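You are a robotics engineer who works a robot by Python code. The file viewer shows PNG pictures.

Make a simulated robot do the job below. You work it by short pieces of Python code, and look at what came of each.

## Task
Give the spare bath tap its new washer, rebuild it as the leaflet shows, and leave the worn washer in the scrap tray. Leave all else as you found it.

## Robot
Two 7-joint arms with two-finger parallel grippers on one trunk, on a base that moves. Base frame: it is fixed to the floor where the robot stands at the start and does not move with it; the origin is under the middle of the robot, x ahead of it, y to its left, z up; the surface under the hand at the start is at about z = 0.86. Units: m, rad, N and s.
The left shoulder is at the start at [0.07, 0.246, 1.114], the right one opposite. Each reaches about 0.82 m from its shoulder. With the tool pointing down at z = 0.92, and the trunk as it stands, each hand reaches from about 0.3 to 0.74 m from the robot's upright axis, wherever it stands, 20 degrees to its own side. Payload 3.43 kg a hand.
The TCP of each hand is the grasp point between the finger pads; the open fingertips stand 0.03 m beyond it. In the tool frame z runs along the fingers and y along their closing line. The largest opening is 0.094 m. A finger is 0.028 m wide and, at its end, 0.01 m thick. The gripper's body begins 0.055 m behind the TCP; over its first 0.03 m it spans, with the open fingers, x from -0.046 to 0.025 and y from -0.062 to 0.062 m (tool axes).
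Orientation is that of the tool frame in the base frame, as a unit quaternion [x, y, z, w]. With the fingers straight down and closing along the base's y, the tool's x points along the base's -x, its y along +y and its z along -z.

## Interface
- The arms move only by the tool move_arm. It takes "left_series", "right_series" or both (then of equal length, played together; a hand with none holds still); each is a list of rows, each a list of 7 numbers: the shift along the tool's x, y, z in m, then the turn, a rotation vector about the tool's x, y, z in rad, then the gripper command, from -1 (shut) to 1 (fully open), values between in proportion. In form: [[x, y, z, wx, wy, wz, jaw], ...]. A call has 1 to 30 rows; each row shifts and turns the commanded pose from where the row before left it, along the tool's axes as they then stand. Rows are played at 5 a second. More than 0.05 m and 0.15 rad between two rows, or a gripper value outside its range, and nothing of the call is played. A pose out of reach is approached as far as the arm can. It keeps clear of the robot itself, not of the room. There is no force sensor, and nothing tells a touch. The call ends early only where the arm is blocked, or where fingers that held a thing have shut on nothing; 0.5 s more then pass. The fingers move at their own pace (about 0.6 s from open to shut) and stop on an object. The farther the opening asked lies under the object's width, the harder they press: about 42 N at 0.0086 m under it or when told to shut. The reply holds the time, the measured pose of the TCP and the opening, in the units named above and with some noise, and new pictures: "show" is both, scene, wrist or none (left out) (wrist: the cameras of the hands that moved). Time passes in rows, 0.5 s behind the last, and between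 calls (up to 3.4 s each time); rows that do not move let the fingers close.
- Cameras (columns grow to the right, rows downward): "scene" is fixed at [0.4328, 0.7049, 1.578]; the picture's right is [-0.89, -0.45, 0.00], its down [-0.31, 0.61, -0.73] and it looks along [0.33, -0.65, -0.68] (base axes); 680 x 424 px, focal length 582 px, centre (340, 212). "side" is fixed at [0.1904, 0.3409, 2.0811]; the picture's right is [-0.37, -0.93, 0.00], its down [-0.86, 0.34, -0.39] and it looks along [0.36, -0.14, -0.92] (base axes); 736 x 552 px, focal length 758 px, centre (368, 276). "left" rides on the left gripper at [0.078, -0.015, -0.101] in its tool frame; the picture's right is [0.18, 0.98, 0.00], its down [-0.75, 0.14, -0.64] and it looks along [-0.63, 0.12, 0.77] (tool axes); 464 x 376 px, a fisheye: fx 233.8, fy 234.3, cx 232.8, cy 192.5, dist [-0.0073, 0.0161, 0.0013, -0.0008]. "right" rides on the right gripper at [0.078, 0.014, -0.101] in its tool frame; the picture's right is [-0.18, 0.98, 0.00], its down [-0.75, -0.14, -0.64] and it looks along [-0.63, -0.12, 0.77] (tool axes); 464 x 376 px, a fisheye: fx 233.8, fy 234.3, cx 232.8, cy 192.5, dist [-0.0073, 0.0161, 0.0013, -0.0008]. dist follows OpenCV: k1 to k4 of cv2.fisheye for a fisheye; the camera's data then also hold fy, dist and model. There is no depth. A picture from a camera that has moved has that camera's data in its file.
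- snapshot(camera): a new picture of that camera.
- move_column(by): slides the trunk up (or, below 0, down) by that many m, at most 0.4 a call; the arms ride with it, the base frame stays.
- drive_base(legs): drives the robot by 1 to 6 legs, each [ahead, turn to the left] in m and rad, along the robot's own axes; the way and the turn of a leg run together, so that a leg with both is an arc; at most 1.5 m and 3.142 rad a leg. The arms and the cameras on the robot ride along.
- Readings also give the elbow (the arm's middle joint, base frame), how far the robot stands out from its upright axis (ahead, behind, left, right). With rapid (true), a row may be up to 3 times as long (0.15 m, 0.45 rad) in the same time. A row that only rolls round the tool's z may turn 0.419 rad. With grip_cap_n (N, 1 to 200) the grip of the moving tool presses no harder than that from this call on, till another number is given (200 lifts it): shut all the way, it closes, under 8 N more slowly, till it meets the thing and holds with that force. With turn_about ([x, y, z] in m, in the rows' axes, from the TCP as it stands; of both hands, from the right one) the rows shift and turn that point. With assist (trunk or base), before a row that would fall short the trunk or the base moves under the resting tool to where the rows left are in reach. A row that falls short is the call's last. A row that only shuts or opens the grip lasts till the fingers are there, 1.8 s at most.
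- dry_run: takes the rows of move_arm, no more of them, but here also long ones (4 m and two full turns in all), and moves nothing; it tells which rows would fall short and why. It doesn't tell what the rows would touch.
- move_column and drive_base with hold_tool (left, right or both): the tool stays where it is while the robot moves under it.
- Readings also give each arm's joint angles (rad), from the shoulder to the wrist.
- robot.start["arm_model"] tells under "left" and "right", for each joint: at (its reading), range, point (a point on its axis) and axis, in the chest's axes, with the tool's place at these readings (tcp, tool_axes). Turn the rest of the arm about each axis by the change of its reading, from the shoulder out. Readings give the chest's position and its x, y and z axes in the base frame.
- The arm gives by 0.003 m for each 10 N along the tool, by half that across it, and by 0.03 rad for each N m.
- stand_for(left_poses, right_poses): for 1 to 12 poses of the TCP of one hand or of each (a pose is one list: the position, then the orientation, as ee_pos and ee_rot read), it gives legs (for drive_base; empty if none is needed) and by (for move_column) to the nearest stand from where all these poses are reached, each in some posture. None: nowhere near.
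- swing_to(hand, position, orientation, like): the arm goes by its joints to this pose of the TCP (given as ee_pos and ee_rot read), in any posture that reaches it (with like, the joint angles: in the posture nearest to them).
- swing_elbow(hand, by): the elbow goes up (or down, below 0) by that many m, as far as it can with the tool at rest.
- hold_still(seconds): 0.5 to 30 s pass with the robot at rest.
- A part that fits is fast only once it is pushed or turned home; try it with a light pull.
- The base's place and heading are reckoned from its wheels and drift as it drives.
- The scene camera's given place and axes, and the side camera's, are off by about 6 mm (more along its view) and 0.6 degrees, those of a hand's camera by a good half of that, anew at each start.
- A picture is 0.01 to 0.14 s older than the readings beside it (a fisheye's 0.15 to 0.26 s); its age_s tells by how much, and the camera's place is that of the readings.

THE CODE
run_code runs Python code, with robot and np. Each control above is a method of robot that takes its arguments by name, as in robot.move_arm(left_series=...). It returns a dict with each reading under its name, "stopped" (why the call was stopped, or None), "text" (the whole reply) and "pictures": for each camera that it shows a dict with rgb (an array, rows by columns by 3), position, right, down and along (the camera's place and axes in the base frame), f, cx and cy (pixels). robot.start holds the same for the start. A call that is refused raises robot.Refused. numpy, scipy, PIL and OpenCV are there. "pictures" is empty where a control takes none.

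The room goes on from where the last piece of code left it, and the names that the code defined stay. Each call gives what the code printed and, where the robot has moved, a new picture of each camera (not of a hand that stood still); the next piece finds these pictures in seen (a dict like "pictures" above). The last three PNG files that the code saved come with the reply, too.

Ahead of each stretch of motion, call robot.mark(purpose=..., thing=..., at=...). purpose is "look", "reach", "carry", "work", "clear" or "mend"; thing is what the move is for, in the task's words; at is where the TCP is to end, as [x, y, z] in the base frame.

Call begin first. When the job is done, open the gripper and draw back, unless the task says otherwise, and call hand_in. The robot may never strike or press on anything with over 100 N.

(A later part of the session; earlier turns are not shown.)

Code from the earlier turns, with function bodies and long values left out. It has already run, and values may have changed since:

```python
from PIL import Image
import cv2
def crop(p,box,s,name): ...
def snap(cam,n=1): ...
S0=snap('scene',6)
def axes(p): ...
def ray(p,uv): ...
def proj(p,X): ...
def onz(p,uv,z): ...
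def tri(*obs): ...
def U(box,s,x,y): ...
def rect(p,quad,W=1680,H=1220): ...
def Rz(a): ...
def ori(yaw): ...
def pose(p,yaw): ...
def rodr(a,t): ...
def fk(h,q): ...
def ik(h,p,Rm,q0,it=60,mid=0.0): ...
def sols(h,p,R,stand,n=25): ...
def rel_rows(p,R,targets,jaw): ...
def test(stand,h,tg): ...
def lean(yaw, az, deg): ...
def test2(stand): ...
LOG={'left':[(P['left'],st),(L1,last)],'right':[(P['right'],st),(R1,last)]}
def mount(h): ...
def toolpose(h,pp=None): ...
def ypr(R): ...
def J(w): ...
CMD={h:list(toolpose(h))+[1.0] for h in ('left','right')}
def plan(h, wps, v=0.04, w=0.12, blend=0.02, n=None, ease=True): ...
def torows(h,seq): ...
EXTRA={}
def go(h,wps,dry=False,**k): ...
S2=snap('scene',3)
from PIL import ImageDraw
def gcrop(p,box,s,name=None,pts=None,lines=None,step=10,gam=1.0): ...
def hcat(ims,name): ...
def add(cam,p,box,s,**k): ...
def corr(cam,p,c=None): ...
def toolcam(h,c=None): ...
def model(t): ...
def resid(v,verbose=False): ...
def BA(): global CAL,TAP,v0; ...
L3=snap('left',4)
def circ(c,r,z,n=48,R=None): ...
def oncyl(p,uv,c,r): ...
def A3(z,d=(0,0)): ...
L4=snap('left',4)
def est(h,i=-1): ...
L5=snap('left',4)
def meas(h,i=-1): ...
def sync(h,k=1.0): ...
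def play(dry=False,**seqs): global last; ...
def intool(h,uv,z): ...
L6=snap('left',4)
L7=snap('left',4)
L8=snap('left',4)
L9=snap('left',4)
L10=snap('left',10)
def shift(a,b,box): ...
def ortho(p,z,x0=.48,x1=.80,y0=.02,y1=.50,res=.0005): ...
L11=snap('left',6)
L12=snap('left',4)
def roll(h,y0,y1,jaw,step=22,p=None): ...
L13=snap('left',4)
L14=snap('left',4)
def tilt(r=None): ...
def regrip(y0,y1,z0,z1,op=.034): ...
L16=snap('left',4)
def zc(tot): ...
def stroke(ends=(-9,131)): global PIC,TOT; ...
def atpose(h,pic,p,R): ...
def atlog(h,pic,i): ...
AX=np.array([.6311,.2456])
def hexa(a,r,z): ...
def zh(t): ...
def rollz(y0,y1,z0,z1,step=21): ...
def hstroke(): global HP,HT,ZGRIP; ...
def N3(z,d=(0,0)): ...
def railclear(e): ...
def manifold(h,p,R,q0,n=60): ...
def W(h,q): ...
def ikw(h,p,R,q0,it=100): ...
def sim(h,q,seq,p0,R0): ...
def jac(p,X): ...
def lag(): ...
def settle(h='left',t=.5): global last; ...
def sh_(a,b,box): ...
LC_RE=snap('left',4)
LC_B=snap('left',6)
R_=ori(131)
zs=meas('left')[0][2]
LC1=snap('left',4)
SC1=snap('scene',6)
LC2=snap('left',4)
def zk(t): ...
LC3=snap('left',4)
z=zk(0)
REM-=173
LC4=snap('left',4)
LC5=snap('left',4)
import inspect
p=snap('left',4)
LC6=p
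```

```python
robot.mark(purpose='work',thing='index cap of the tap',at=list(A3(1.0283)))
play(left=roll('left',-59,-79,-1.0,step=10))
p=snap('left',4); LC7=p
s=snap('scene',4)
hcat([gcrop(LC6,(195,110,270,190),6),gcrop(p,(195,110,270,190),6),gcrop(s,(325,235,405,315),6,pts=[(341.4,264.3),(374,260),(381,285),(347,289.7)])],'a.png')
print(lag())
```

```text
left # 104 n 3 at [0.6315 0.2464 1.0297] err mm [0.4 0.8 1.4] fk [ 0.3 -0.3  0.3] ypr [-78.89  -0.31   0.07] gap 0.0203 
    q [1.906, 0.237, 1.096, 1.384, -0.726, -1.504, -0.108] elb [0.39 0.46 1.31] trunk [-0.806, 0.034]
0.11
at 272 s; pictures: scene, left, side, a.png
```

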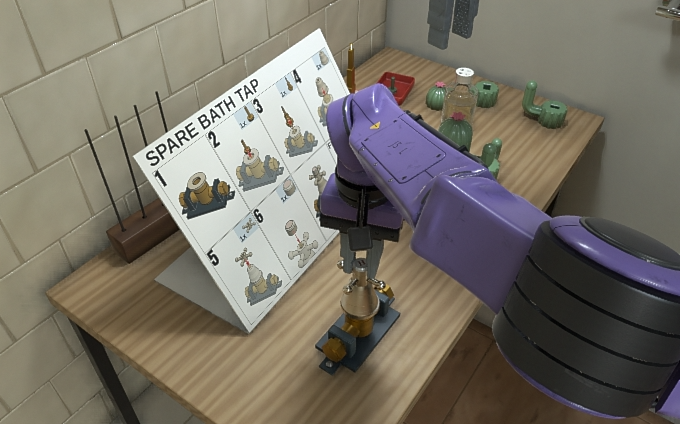

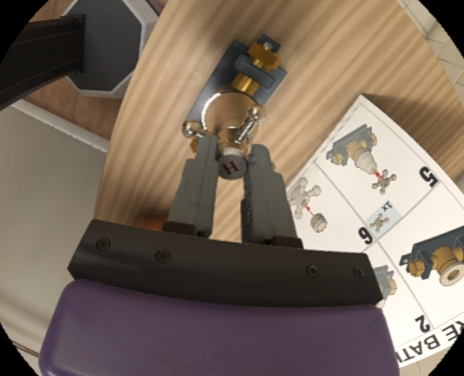

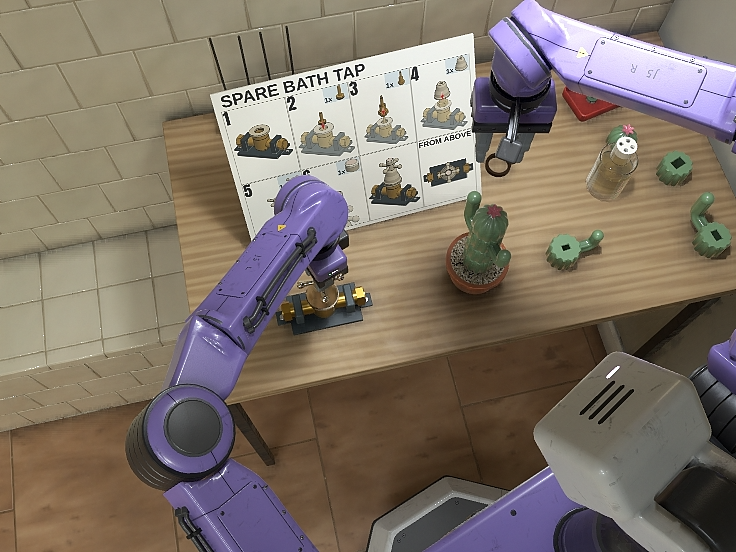

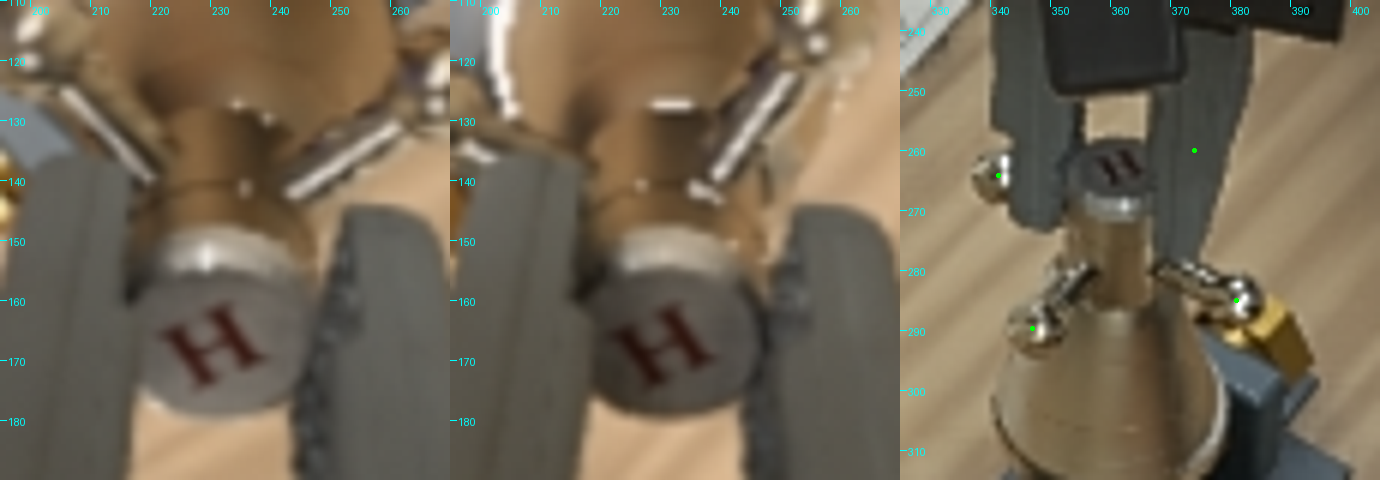

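```python
s=snap('scene',8); SC7=s
hcat([gcrop(S0,(345,250,380,292),13,gam=.8),gcrop(S2,(345,250,380,292),13,gam=.8),gcrop(s,(345,250,380,292),13,gam=.8)],'a.png')
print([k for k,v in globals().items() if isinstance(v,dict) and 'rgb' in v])
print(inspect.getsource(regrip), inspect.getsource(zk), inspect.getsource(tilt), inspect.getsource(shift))
for i in range(80,len(LOG['left'])):
    pp,R=meas('left',i); print(i,pp.round(4),ypr(R).round(1),LOG['left'][i][1]['left_finger_gap'])
```

```text
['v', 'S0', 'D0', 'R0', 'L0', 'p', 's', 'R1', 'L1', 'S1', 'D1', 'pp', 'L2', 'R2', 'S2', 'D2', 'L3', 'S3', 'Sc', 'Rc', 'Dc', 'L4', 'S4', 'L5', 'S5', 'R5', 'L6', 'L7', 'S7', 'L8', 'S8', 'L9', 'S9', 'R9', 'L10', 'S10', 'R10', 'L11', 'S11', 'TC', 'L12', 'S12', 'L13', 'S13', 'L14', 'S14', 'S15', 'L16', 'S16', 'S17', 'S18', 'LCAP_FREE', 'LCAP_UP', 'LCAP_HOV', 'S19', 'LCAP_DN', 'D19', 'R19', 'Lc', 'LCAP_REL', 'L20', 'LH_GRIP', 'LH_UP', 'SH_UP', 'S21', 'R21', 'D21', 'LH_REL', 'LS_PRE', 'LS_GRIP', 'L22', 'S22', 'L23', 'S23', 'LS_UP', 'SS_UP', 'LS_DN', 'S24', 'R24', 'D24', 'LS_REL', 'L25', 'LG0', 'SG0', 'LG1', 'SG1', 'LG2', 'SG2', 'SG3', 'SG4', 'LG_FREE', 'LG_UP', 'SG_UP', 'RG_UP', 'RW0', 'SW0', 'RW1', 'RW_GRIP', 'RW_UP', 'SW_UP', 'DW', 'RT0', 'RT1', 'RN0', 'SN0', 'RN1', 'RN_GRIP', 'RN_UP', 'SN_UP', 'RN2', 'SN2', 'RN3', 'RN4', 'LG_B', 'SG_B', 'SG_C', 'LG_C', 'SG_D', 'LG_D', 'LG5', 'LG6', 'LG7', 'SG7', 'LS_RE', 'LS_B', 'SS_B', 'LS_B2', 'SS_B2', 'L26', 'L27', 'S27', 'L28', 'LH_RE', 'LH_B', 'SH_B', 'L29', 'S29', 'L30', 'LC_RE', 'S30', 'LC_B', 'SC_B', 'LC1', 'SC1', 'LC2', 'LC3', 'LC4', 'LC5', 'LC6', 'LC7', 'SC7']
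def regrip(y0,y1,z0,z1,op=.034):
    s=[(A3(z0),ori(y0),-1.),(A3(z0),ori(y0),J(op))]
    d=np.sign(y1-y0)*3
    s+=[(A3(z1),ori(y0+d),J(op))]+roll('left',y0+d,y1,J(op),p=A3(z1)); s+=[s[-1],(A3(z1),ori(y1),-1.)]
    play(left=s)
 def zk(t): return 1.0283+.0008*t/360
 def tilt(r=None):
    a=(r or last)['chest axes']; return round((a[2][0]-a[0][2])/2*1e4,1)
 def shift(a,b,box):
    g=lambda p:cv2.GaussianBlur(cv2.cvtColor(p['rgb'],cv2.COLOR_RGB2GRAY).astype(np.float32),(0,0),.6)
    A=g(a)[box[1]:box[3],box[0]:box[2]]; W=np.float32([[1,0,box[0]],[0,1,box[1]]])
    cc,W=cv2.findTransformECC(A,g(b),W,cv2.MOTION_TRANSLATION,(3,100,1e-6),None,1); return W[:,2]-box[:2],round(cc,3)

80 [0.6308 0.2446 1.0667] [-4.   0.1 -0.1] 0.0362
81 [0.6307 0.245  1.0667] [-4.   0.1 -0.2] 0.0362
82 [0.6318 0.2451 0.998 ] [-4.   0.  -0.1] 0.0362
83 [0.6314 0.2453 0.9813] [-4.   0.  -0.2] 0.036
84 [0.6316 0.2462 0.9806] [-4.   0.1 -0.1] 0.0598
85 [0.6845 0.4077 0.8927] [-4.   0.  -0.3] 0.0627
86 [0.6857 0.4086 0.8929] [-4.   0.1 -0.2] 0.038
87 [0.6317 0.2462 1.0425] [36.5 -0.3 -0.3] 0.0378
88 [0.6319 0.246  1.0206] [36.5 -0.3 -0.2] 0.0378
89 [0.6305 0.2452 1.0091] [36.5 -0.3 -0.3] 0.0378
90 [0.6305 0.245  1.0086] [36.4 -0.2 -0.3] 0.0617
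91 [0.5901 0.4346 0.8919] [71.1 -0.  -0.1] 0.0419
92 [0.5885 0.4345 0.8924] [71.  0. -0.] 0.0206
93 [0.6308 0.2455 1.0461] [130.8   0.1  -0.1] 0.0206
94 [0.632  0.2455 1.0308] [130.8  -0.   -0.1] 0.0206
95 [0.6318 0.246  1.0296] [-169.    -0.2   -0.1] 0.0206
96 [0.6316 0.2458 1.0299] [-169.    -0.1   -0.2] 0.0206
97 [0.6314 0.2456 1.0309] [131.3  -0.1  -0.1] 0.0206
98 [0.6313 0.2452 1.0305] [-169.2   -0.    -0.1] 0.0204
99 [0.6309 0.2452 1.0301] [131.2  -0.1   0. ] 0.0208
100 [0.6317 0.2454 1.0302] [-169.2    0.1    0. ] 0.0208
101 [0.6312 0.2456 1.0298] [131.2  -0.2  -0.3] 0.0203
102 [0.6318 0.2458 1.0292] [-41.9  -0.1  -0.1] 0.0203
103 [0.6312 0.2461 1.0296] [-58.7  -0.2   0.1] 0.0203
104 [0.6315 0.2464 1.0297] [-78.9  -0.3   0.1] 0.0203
at 272 s; pictures: a.png
```

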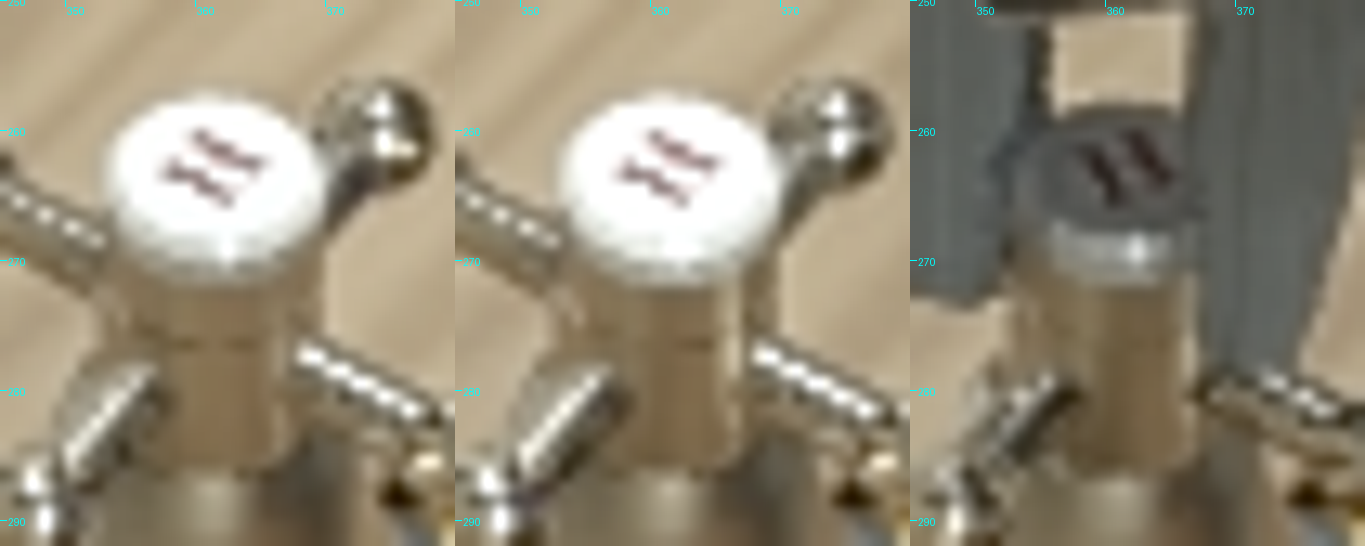

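```python
robot.mark(purpose='work',thing='index cap of the tap',at=list(A3(1.0283)))
play(left=roll('left',-79,-169,-1.0,step=15))
p=snap('left',4); LC8=p
s=snap('scene',4); SC8=s
hcat([gcrop(LC7,(195,110,270,190),6),gcrop(p,(195,110,270,190),6),gcrop(s,(325,235,405,315),6,pts=[(341.4,264.3),(374,260),(381,285),(347,289.7)])],'a.png')
print(lag(),tilt())
```

```text
left # 105 n 7 at [0.6315 0.2457 1.0292] err mm [0.4 0.1 0.9] fk [ 0.9 -0.6 -0.4] ypr [-168.41    0.03   -0.05] gap 0.0206 
    q [1.702, 0.302, 1.374, 1.377, -0.885, -1.731, -1.532] elb [0.4  0.48 1.26] trunk [-0.806, 0.034]
0.59 1.0
at 274 s; pictures: scene, left, side, a.png
```

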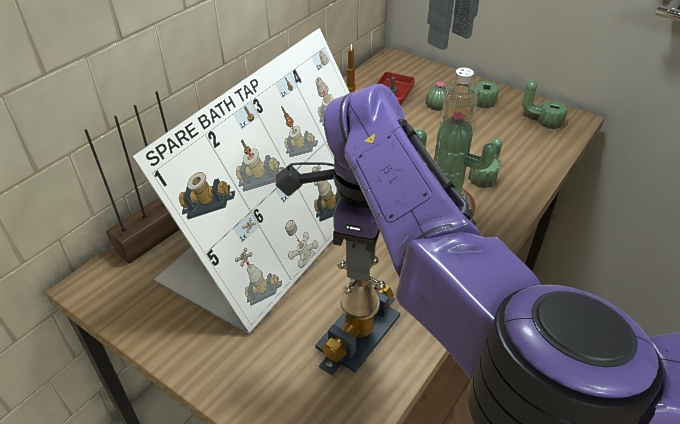

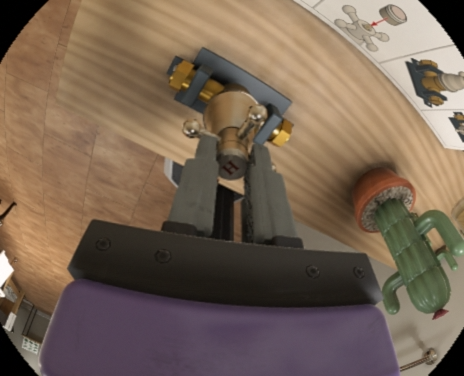

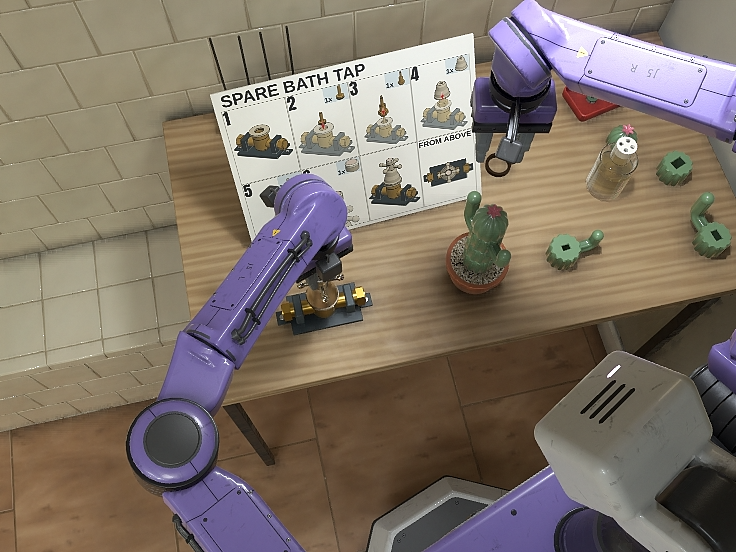

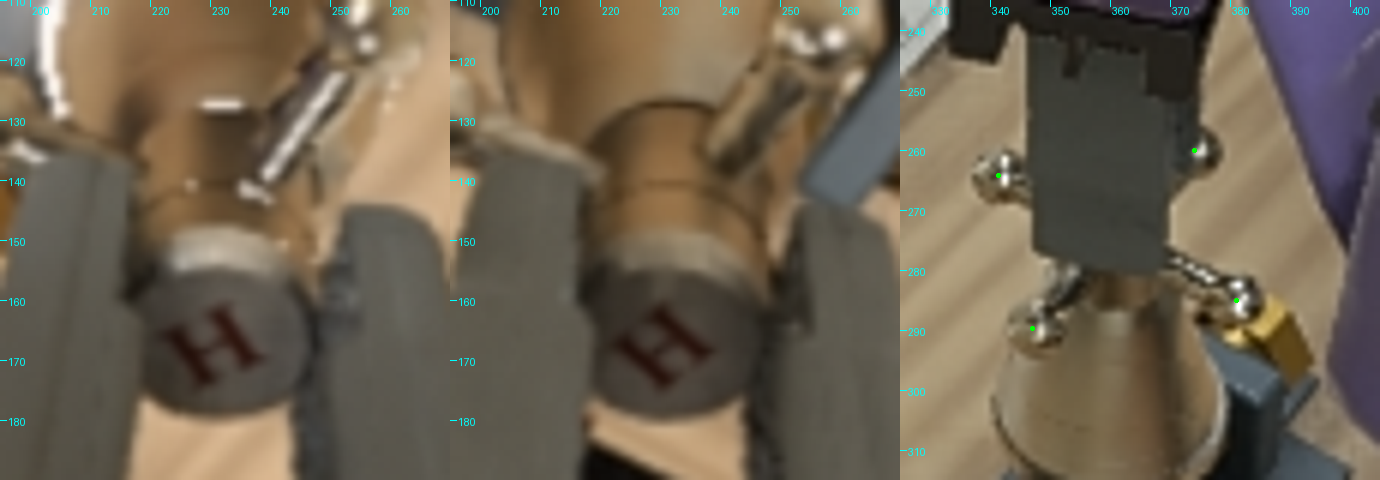

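```python
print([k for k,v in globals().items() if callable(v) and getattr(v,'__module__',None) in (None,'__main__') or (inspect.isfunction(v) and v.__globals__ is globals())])
def fproj(p,P):
    P=np.atleast_2d(P)-np.array(p['position']); X=np.stack([P@np.array(p['right']),P@np.array(p['down']),P@np.array(p['along'])],1)
    if 'dist' in p:
        r=np.hypot(X[:,0],X[:,1]); th=np.arctan2(r,X[:,2]); k=p['dist']; td=th*(1+k[0]*th**2+k[1]*th**4+k[2]*th**6+k[3]*th**8)
        return np.stack([p['cx']+p['f']*td*X[:,0]/r,p['cy']+p['fy']*td*X[:,1]/r],1)
    return np.stack([p['cx']+p['f']*X[:,0]/X[:,2],p['cy']+p['f']*X[:,1]/X[:,2]],1)
def rect_(p,z,w=.018,N=300):
    g=np.linspace(w,-w,N); X,Y=np.meshgrid(g,g,indexing='ij')
    P=np.stack([AX[0]+X.ravel(),AX[1]+Y.ravel(),np.full(N*N,z)],1); u=(fproj(p,P)-.5).reshape(N,N,2).astype(np.float32)
    return Image.fromarray(cv2.remap(p['rgb'],u[...,0],u[...,1],cv2.INTER_CUBIC))
hcat([rect_(q,1.010) for q in (S0,LC4,LC5,LC7,LC8)],'a.png')
```

```text
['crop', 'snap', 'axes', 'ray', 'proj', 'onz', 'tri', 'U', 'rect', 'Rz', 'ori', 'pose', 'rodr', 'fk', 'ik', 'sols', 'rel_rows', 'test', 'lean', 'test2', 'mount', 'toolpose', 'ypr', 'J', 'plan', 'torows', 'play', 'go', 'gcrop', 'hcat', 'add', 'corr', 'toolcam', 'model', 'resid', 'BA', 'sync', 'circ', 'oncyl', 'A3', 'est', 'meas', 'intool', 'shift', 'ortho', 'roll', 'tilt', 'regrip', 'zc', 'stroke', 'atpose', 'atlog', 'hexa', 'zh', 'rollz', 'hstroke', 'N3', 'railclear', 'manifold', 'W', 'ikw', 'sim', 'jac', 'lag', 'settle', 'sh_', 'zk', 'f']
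at 274 s; pictures: a.png
```

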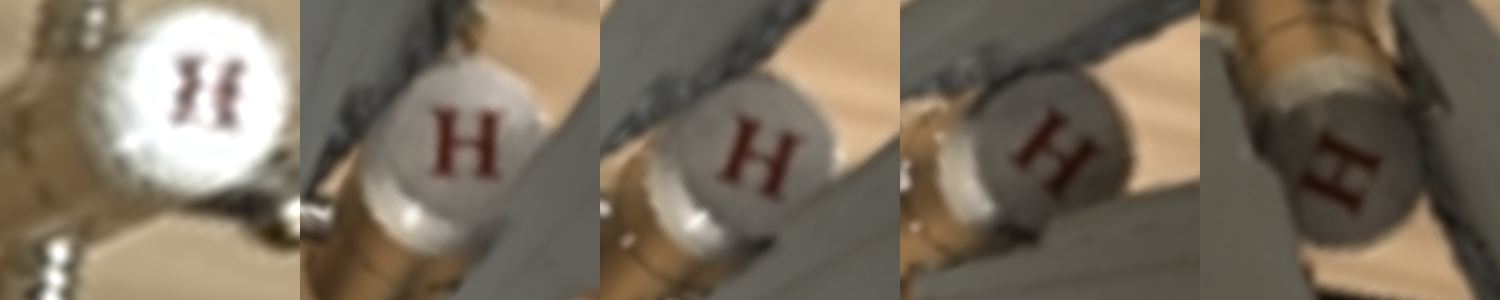

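```python
print([j['range'] for j in robot.start['arm_model']['left']['joints']] if 'joints' in robot.start['arm_model']['left'] else robot.start['arm_model']['left'])
play(dry=True,left=roll('left',-169,-184,-1.0,step=10))
hcat([rect_(q,1.012,w=.013,N=450) for q in (LC4,LC7,snap('left',8))],'a.png')
```

```text
{'at': [2.96008, -0.15429, -0.68365, 1.82649, 0.68731, -1.51756, -0.29426], 'range': [[-1.15192, 2.96706], [-0.40143, 2.56563], [-2.56563, 2.56563], [0.03491, 2.51327], [-2.86234, 2.86234], [-2.86234, 2.86234], [-3.00197, 3.00197]], 'point': [[0.0698, 0.177, 0.0001], [0.0698, 0.2462, 0.0001], [0.0853, 0.2328, 0.0845], [0.1446, 0.2202, 0.2802], [0.2315, 0.2892, 0.2769], [0.3929, 0.4354, 0.2112], [0.393, 0.4355, 0.1562]], 'axis': [[0.0, -1.0, -0.0001], [-0.9836, 0.0, 0.1804], [-0.1782, 0.1538, -0.9719], [-0.5998, 0.766, 0.2312], [-0.7096, -0.6427, 0.2886], [0.2496, -0.8292, 0.5001], [-0.0015, -0.0005, 1.0]], 'slides': [False, False, False, False, False, False, False], 'tcp': [0.3932, 0.4355, 0.0212], 'tool_axes': [[-1.0, 0.001, -0.0015], [0.001, 1.0, 0.0005], [0.0015, 0.0005, -1.0]]}
3 rows: every row is in reach
at 274 s; pictures: scene, side, a.png
```

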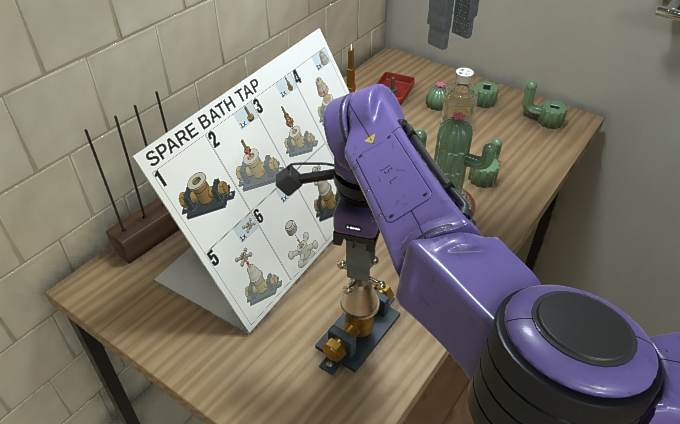

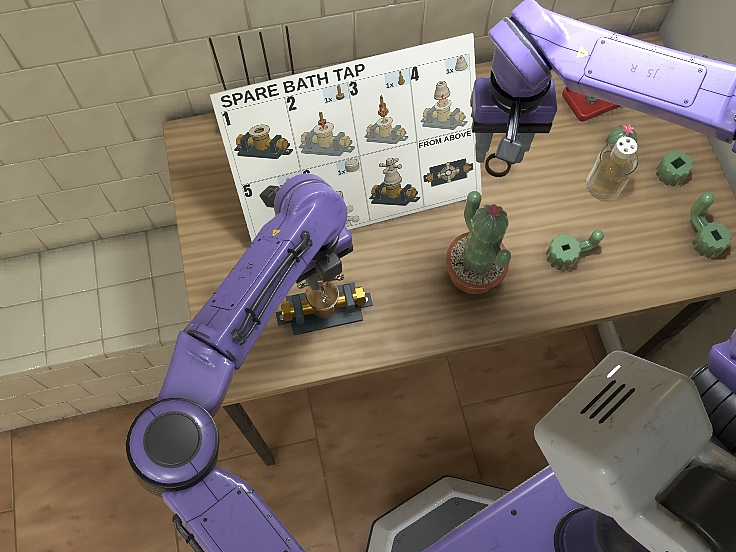

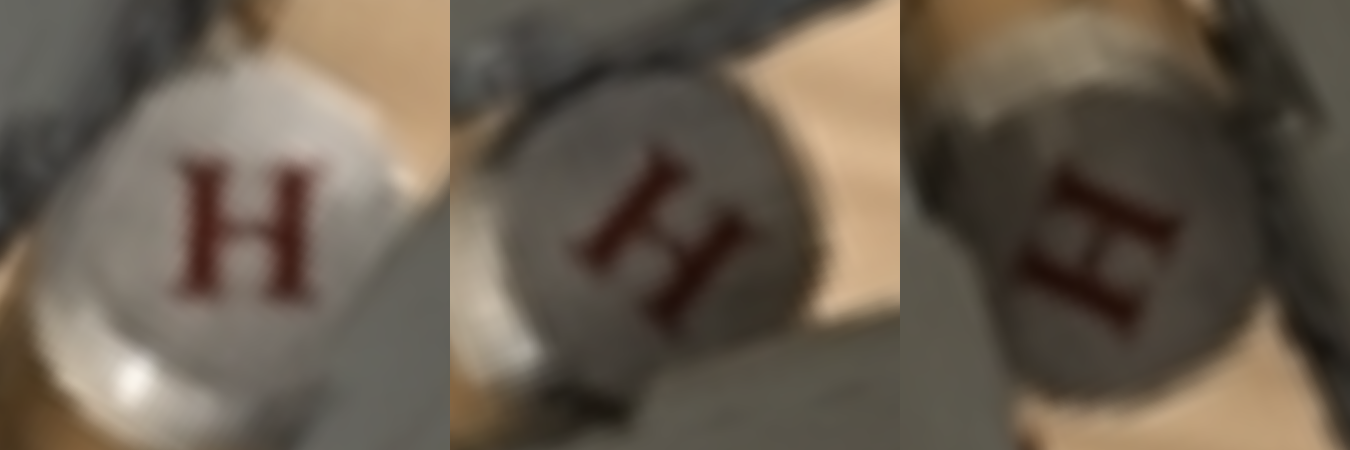

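```python
robot.mark(purpose='work',thing='index cap of the tap',at=list(A3(1.0283)))
play(left=roll('left',-169,-181,-1.0,step=8))
p=snap('left',8); LC9=p
s=snap('scene',4); SC9=s
hcat([rect_(q,1.012,w=.013,N=450) for q in (LC8,LC9)]+[gcrop(s,(325,235,405,315),6,pts=[(341.4,264.3),(374,260),(381,285),(347,289.7)])],'a.png')
print(lag(),tilt())
```

```text
left # 106 n 3 at [0.6314 0.2461 1.0298] err mm [0.3 0.5 1.5] fk [ 0.8 -0.1  0.4] ypr [179.69  -0.1    0.1 ] gap 0.0206 
    q [1.669, 0.309, 1.421, 1.379, -0.908, -1.772, -1.714] elb [0.4  0.48 1.25] trunk [-0.806, 0.034]
0.69 5.0
at 275 s; pictures: scene, left, side, a.png
```

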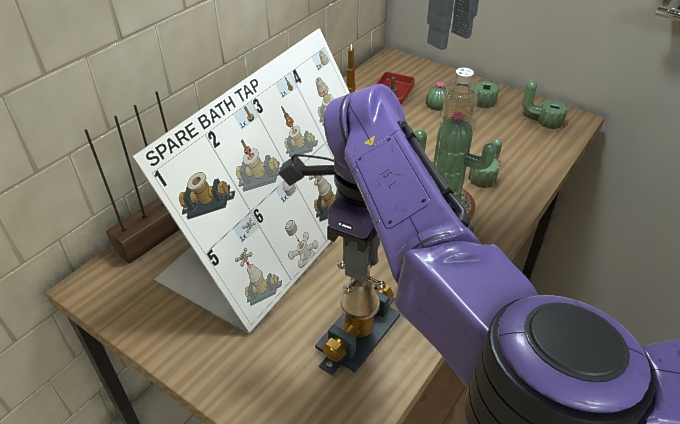

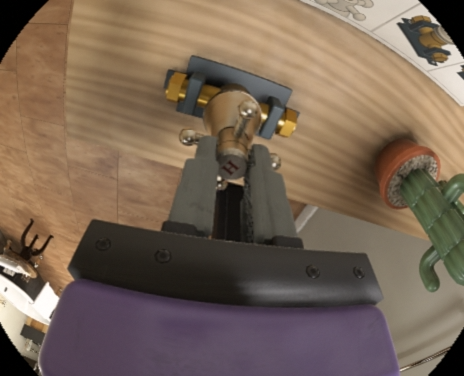

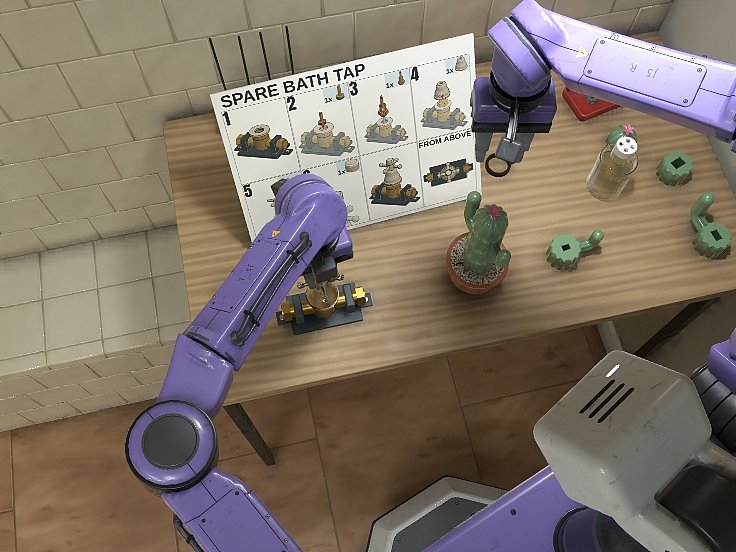

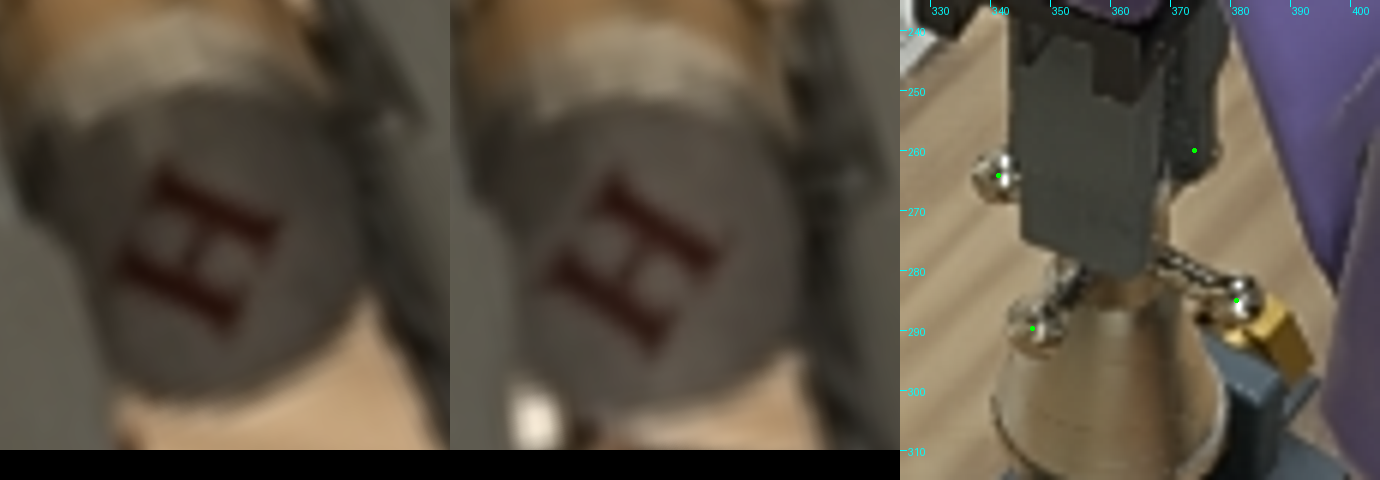

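```python
for i in range(0,len(LOG['left'])):
    e=est('left',i); pp,R=meas('left',i); r=LOG['left'][i][1]
    print(i,round(r.get('time',r.get('t',0)),1),pp.round(4),[round(ypr(x[1])[0],2) for x in e],r['left_finger_gap'],tilt(r))
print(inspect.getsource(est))
hcat([gcrop(q,(210,140,255,185),6) for q in (LC_RE,LC_B,LC1,LC2,LC3)],'a.png')
hcat([gcrop(q,(210,140,255,185),6) for q in (LC4,LC5,LC7,LC8,LC9)],'b.png')
```

```text
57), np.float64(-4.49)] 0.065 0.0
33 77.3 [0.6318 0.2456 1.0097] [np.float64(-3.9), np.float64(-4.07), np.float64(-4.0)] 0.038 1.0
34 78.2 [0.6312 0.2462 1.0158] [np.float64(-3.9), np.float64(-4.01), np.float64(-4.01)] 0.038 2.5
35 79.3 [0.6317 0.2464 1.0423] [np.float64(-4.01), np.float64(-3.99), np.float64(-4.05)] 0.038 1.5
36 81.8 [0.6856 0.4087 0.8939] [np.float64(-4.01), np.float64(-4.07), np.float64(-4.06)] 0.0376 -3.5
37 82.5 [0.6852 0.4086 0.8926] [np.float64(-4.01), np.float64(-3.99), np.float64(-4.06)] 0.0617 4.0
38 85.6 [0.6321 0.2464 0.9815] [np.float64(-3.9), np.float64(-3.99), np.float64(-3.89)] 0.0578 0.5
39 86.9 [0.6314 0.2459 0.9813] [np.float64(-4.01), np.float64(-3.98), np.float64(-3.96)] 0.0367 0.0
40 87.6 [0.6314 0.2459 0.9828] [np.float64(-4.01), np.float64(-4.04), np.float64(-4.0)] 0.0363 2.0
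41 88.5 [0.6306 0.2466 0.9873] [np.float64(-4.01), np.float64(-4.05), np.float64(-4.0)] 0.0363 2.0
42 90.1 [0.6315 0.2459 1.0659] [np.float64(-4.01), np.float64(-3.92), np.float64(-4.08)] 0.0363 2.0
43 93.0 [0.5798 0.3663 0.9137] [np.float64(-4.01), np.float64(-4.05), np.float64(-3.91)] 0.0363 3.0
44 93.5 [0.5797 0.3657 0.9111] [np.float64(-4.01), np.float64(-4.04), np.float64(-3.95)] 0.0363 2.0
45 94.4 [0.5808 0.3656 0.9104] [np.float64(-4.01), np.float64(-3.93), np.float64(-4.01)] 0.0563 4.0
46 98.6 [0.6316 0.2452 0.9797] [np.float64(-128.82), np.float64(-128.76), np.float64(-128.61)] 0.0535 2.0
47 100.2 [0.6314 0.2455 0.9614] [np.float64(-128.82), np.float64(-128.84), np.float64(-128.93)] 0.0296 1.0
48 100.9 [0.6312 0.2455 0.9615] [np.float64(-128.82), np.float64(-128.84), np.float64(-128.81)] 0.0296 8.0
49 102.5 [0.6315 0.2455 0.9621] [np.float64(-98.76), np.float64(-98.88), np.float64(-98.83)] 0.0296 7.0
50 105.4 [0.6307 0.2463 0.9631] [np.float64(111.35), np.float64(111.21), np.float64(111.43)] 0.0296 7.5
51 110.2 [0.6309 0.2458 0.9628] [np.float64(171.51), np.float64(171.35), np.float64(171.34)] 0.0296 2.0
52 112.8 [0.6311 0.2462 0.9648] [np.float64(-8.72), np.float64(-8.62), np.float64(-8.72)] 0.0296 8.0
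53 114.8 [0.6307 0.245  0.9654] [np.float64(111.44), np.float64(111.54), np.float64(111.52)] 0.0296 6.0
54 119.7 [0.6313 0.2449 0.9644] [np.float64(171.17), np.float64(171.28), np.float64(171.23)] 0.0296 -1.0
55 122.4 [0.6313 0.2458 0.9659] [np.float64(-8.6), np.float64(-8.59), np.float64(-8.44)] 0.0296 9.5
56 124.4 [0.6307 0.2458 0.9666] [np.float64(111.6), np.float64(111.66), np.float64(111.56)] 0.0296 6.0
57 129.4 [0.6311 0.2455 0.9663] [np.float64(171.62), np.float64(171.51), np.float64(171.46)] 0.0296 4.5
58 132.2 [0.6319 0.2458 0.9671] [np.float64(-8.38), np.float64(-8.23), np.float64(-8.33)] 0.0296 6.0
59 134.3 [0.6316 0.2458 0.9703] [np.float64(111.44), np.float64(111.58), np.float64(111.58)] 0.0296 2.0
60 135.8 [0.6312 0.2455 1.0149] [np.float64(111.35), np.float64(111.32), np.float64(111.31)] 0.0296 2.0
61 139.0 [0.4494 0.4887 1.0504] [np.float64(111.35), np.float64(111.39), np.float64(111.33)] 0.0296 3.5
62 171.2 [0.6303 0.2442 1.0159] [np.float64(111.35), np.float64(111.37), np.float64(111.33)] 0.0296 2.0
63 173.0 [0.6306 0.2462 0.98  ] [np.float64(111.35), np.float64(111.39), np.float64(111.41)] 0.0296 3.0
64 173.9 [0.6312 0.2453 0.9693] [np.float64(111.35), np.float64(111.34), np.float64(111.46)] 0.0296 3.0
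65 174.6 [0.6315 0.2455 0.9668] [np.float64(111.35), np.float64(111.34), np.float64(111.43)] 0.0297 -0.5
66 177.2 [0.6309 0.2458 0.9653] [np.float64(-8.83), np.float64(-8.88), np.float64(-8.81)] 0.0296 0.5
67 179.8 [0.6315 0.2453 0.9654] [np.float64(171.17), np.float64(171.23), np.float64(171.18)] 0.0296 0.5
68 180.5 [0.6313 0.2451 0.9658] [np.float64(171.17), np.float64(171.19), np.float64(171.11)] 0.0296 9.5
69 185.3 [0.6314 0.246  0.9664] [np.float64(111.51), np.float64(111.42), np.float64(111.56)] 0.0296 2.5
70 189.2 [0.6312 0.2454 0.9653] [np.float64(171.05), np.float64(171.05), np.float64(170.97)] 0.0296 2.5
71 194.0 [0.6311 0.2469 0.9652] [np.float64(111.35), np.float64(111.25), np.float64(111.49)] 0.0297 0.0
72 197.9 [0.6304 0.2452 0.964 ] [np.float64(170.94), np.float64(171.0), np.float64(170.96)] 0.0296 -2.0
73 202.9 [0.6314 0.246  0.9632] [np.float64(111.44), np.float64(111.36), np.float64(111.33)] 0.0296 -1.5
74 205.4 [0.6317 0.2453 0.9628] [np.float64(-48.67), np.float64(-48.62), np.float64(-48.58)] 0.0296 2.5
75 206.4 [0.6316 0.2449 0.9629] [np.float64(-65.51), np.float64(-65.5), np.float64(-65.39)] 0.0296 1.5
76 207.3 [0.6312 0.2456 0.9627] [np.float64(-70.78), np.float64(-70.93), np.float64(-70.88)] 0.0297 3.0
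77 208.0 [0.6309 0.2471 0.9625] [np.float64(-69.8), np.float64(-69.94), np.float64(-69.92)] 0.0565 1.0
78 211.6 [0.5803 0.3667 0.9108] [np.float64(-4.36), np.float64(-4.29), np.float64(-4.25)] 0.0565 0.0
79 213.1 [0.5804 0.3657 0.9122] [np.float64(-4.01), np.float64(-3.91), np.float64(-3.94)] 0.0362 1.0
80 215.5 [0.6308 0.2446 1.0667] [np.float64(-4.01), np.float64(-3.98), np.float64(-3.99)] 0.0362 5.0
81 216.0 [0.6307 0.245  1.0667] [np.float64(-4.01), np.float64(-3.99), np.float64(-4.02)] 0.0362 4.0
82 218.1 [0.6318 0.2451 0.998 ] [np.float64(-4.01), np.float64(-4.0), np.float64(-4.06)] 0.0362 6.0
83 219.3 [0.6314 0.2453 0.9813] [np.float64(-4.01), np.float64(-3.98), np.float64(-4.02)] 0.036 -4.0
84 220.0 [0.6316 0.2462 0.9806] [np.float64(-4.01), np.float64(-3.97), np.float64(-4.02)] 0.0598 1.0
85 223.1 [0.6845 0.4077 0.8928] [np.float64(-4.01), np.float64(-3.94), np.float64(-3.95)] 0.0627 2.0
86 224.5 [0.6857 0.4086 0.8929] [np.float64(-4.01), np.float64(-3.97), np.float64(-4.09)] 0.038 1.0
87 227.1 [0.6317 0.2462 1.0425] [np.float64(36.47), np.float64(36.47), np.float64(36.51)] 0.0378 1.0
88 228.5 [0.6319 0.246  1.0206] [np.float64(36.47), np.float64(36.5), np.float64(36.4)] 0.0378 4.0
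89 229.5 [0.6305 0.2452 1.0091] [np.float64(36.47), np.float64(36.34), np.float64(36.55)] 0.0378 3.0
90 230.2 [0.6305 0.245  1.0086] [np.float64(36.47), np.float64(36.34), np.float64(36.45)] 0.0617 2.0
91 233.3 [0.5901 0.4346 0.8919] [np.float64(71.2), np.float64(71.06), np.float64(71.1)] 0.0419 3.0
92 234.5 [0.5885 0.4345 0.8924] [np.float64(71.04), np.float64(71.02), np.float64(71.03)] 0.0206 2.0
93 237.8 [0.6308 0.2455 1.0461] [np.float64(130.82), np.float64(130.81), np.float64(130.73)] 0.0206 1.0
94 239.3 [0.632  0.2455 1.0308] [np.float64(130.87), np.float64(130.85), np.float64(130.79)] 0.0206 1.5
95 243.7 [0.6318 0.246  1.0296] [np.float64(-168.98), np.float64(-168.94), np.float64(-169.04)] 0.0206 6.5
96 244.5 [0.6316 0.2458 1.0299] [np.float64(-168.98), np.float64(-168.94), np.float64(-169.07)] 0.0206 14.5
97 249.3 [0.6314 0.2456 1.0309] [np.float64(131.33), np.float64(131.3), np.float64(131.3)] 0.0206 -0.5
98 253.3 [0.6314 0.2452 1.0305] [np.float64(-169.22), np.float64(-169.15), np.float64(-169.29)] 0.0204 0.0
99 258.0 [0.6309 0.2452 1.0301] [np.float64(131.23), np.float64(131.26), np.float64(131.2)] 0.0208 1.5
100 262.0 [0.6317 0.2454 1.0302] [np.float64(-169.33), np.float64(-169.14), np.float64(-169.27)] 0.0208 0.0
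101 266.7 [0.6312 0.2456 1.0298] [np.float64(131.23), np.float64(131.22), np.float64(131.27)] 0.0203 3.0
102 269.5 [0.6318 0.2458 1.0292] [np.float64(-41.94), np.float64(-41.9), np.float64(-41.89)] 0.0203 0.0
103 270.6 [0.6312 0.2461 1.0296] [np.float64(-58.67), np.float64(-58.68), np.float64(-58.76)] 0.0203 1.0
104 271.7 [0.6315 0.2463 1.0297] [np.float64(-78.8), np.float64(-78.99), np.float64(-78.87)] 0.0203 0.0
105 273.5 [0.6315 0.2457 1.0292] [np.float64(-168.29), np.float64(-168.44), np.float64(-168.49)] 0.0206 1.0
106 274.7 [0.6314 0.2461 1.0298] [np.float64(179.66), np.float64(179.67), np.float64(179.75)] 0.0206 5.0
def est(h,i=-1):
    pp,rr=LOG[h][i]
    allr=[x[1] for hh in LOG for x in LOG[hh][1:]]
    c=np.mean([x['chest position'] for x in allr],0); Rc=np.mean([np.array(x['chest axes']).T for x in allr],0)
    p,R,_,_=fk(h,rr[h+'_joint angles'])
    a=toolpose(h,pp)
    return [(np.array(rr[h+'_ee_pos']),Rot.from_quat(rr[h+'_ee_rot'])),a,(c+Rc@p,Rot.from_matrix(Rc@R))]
at 275 s; pictures: a.png, b.png
```

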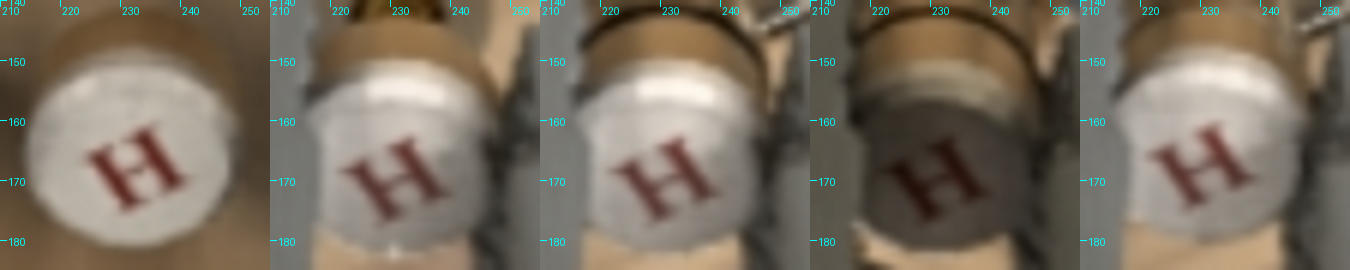

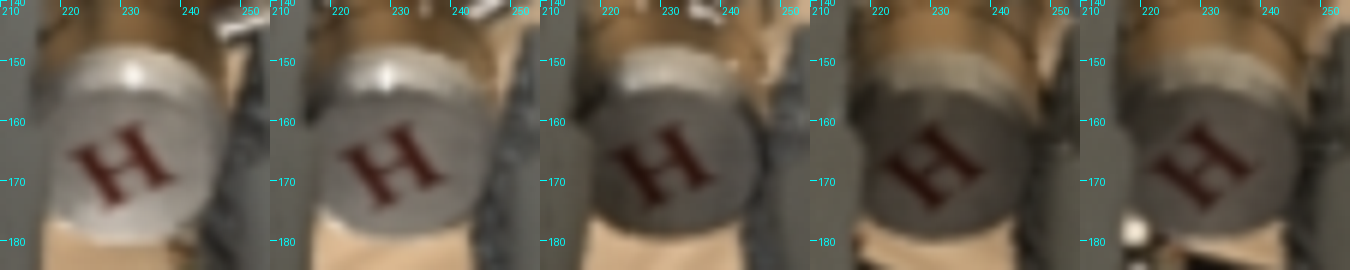

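```python
for i in range(0,33):
    pp,R=meas('left',i); r=LOG['left'][i][1]
    print(i,round(r.get('time',r.get('t',0)),1),pp.round(4),round(float(ypr(R)[0]),2),r['left_finger_gap'],tilt(r))
for k in ['L2','L3','L4','L5','L6','L7','L8','L9','L10','L11','L12','L13','L14','L16','LC1','LC2','LC3','LC4','LC5','LC7','LC8','LC9']:
    q=globals()[k]; a=toolpose('left',q); print(k,np.round(a[0],4),round(float(ypr(a[1])[0]),1),q.get('r',{}).get('time',q.get('r',{}).get('t')))
hcat([gcrop(q,(210,118,255,185),6) for q in (L3,L4,L5,L6,L7,L8)],'a.png')
hcat([gcrop(q,(210,118,255,185),6) for q in (L9,L10,L11,L12,L13,L14)],'b.png')
hcat([gcrop(q,(210,118,255,185),6) for q in (LC3,LC4,LC5,LC7,LC8,LC9)],'c.png')
```

```text
0 0.0 [0.3999 0.4965 1.1717] 3.28 0.0939 1.0
1 7.6 [0.4131 0.6182 1.2458] 10.03 0.0939 -2.5
2 10.5 [0.6158 0.2609 1.1306] -8.92 0.0514 0.0
3 12.0 [0.6329 0.2453 1.0558] -8.92 0.041 1.0
4 14.3 [0.6326 0.2455 1.0272] -8.92 0.0206 4.5
5 16.3 [0.6315 0.2454 1.0505] -8.85 0.0003 -3.0
6 18.4 [0.6321 0.2458 1.0243] -8.85 0.0209 -0.5
7 19.4 [0.6318 0.2461 1.0247] -8.87 0.0209 14.0
8 20.2 [0.6315 0.2458 1.0251] -8.9 0.0209 25.5
9 22.1 [0.6323 0.2461 1.025 ] 20.74 0.0209 6.0
10 23.9 [0.6311 0.245  1.0253] 81.25 0.0209 6.0
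11 25.4 [0.6306 0.2456 1.0253] 130.93 0.0209 6.0
12 26.4 [0.6297 0.2453 1.0258] 131.2 0.0209 33.5
13 31.7 [0.6313 0.2461 1.0269] -169.06 0.0209 0.5
14 33.7 [0.6311 0.2463 1.0271] -98.71 0.0207 6.5
15 35.3 [0.631  0.2458 1.0278] -8.73 0.0207 6.0
16 37.0 [0.6312 0.2458 1.0278] 66.12 0.0207 6.0
17 38.4 [0.6313 0.2455 1.0277] 131.15 0.0207 6.0
18 43.5 [0.6315 0.2458 1.0276] -169.03 0.0209 2.0
19 45.7 [0.631  0.2453 1.0279] -58.83 0.0209 8.0
20 47.6 [0.6311 0.2456 1.0281] 36.32 0.0209 8.5
21 49.2 [0.6311 0.2452 1.0286] 131.49 0.0209 8.0
22 54.6 [0.6318 0.2457 1.0294] -168.99 0.0202 0.0
23 57.1 [0.6319 0.2459 1.0297] -8.97 0.0202 5.0
24 59.1 [0.6305 0.2453 1.0304] 131.29 0.0202 2.5
25 59.8 [0.6305 0.2453 1.0306] 131.25 0.0202 8.0
26 64.6 [0.631  0.2454 1.029 ] -169.02 0.0209 3.0
27 67.2 [0.6313 0.2457 1.0324] -8.77 0.0207 1.0
28 68.4 [0.6326 0.2451 1.0462] -8.81 0.0207 2.0
29 70.8 [0.5878 0.4351 0.8954] -8.84 0.0207 0.0
30 71.7 [0.5887 0.4352 0.8901] -8.83 0.0207 -6.0
31 72.3 [0.5888 0.4351 0.8899] -8.85 0.034 -0.5
32 75.1 [0.6318 0.2449 1.0364] -4.47 0.065 0.0
L2 [0.6149 0.2606 1.1307] -9.0 None
L3 [0.6321 0.2451 1.0556] -8.9 None
L4 [0.6325 0.2462 1.0272] -9.0 None
L5 [0.6308 0.2458 1.0504] -8.8 None
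L6 [0.6311 0.246  1.0233] -8.9 None
L7 [0.6312 0.2461 1.0232] -8.9 None
L8 [0.6315 0.2464 1.0241] -8.9 None
L9 [0.6322 0.2462 1.025 ] 20.8 None
L10 [0.6294 0.2453 1.0246] 81.3 None
L11 [0.6289 0.2462 1.0246] 130.9 None
L12 [0.6286 0.2468 1.0243] 131.2 None
L13 [0.6293 0.2462 1.0273] -169.0 None
L14 [0.6298 0.2463 1.0261] -98.8 None
L16 [0.6311 0.2461 1.028 ] -169.0 None
LC1 [0.6304 0.2459 1.031 ] 130.8 None
LC2 [0.6304 0.2453 1.0297] -168.9 None
LC3 [0.6297 0.2461 1.0294] 131.2 None
LC4 [0.6314 0.2459 1.0295] -41.9 None
LC5 [0.6302 0.2468 1.0295] -58.7 None
LC7 [0.6314 0.2473 1.0299] -79.0 None
LC8 [0.6303 0.2458 1.0288] -168.4 None
LC9 [0.6299 0.2464 1.0302] 179.7 None
at 275 s; pictures: a.png, b.png, c.png
```

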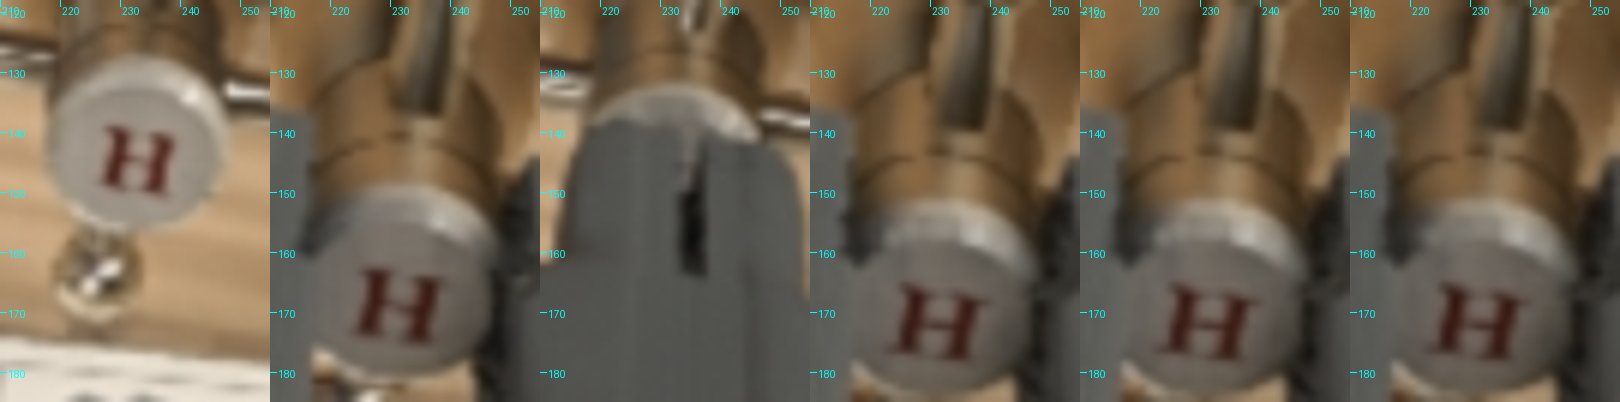

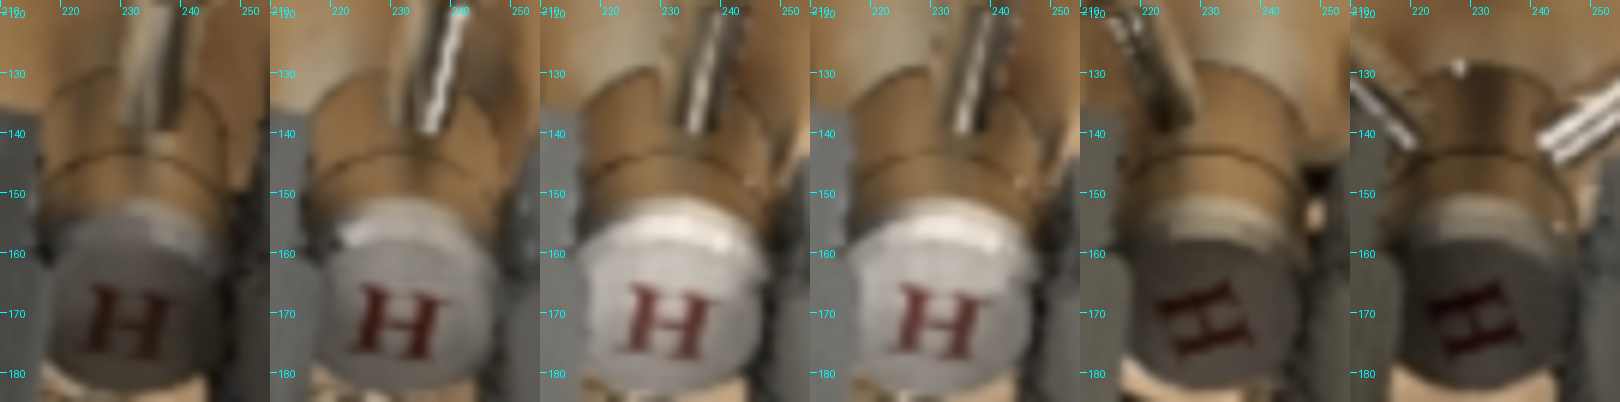

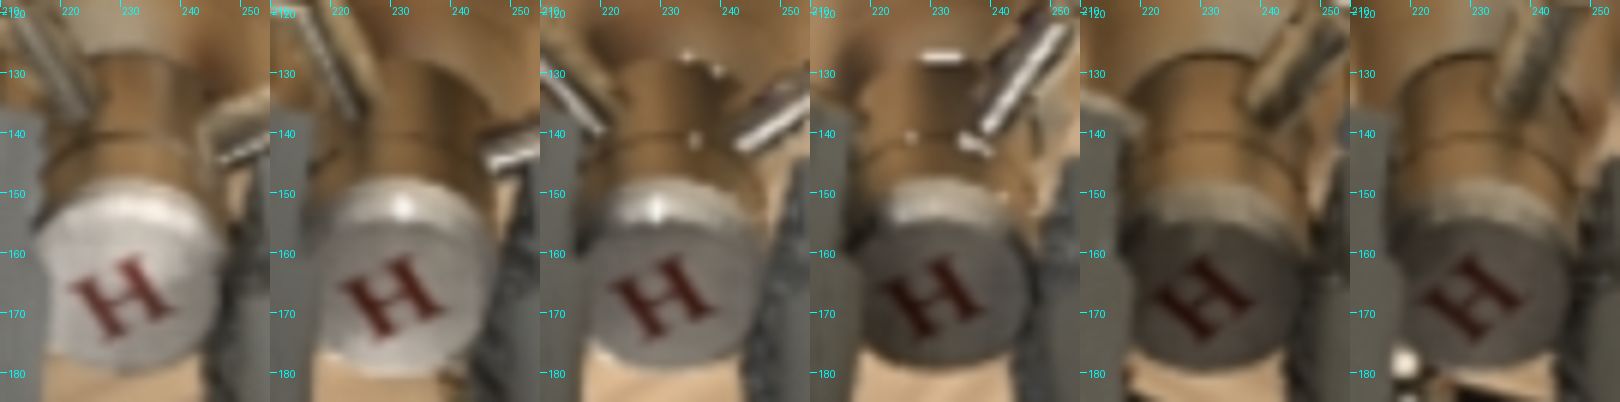

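```python
hcat([gcrop(q,(208,115,256,165),8,gam=.8) for q in (L13,L16,LC2,LC8)],'a.png')
def prof(q,x0=229,x1=234):
    a=(q['rgb'].astype(float)/255)**2.2
    return a[120:160,x0:x1].mean((1,2))
im=Image.new('RGB',(1200,700),'white'); d=ImageDraw.Draw(im)
for k,(nm,c) in enumerate([('L13','red'),('L16','orange'),('LC2','green'),('LC8','blue'),('LC9','black')]):
    v=prof(globals()[nm]); d.line([(i*30,700-x*2000) for i,x in enumerate(v)],fill=c,width=2); d.text((10,10+k*14),nm,fill=c); print(nm,(v*1000).round().astype(int))
im.save('b.png')
```

```text
L13 [184 183 178 174 172 171 173 164  99  90 104 118 126 134 141 144 145 152 160 171 169 165 111  82 175 189 185 182 178 179 220 280 309 287 241 240 219 125  40
  32]
L16 [160 158 156 152 149 148 144 121  85  93 106 112 118 128 136 137 137 141 151 161 153  74  50 107 171 176 173 171 167 173 239 278 279 256 222 221 171  97  49
  44]
LC2 [203 200 199 199 199 181 108  23  68  98 100 100 105 111 119 131 142 149 156 155 101  30  42 148 186 181 177 174 174 188 259 284 240 175 159 156  84  39  34
  36]
LC8 [224 221 219 220 217 180  96  33  89 114 116 121 127 132 142 153 159 165 171 164 116 139 179 184 181 179 178 188 208 221 206 186 176 162 119  74  60  58  57
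  50]
LC9 [197 191 188 188 184 145  74  32  73  91  92  93  94  97 104 113 122 130 137 133  91 111 148 155 157 160 162 193 242 256 231 206 196 171 100  62  58  63  66
  62]
at 275 s; pictures: a.png, b.png
```

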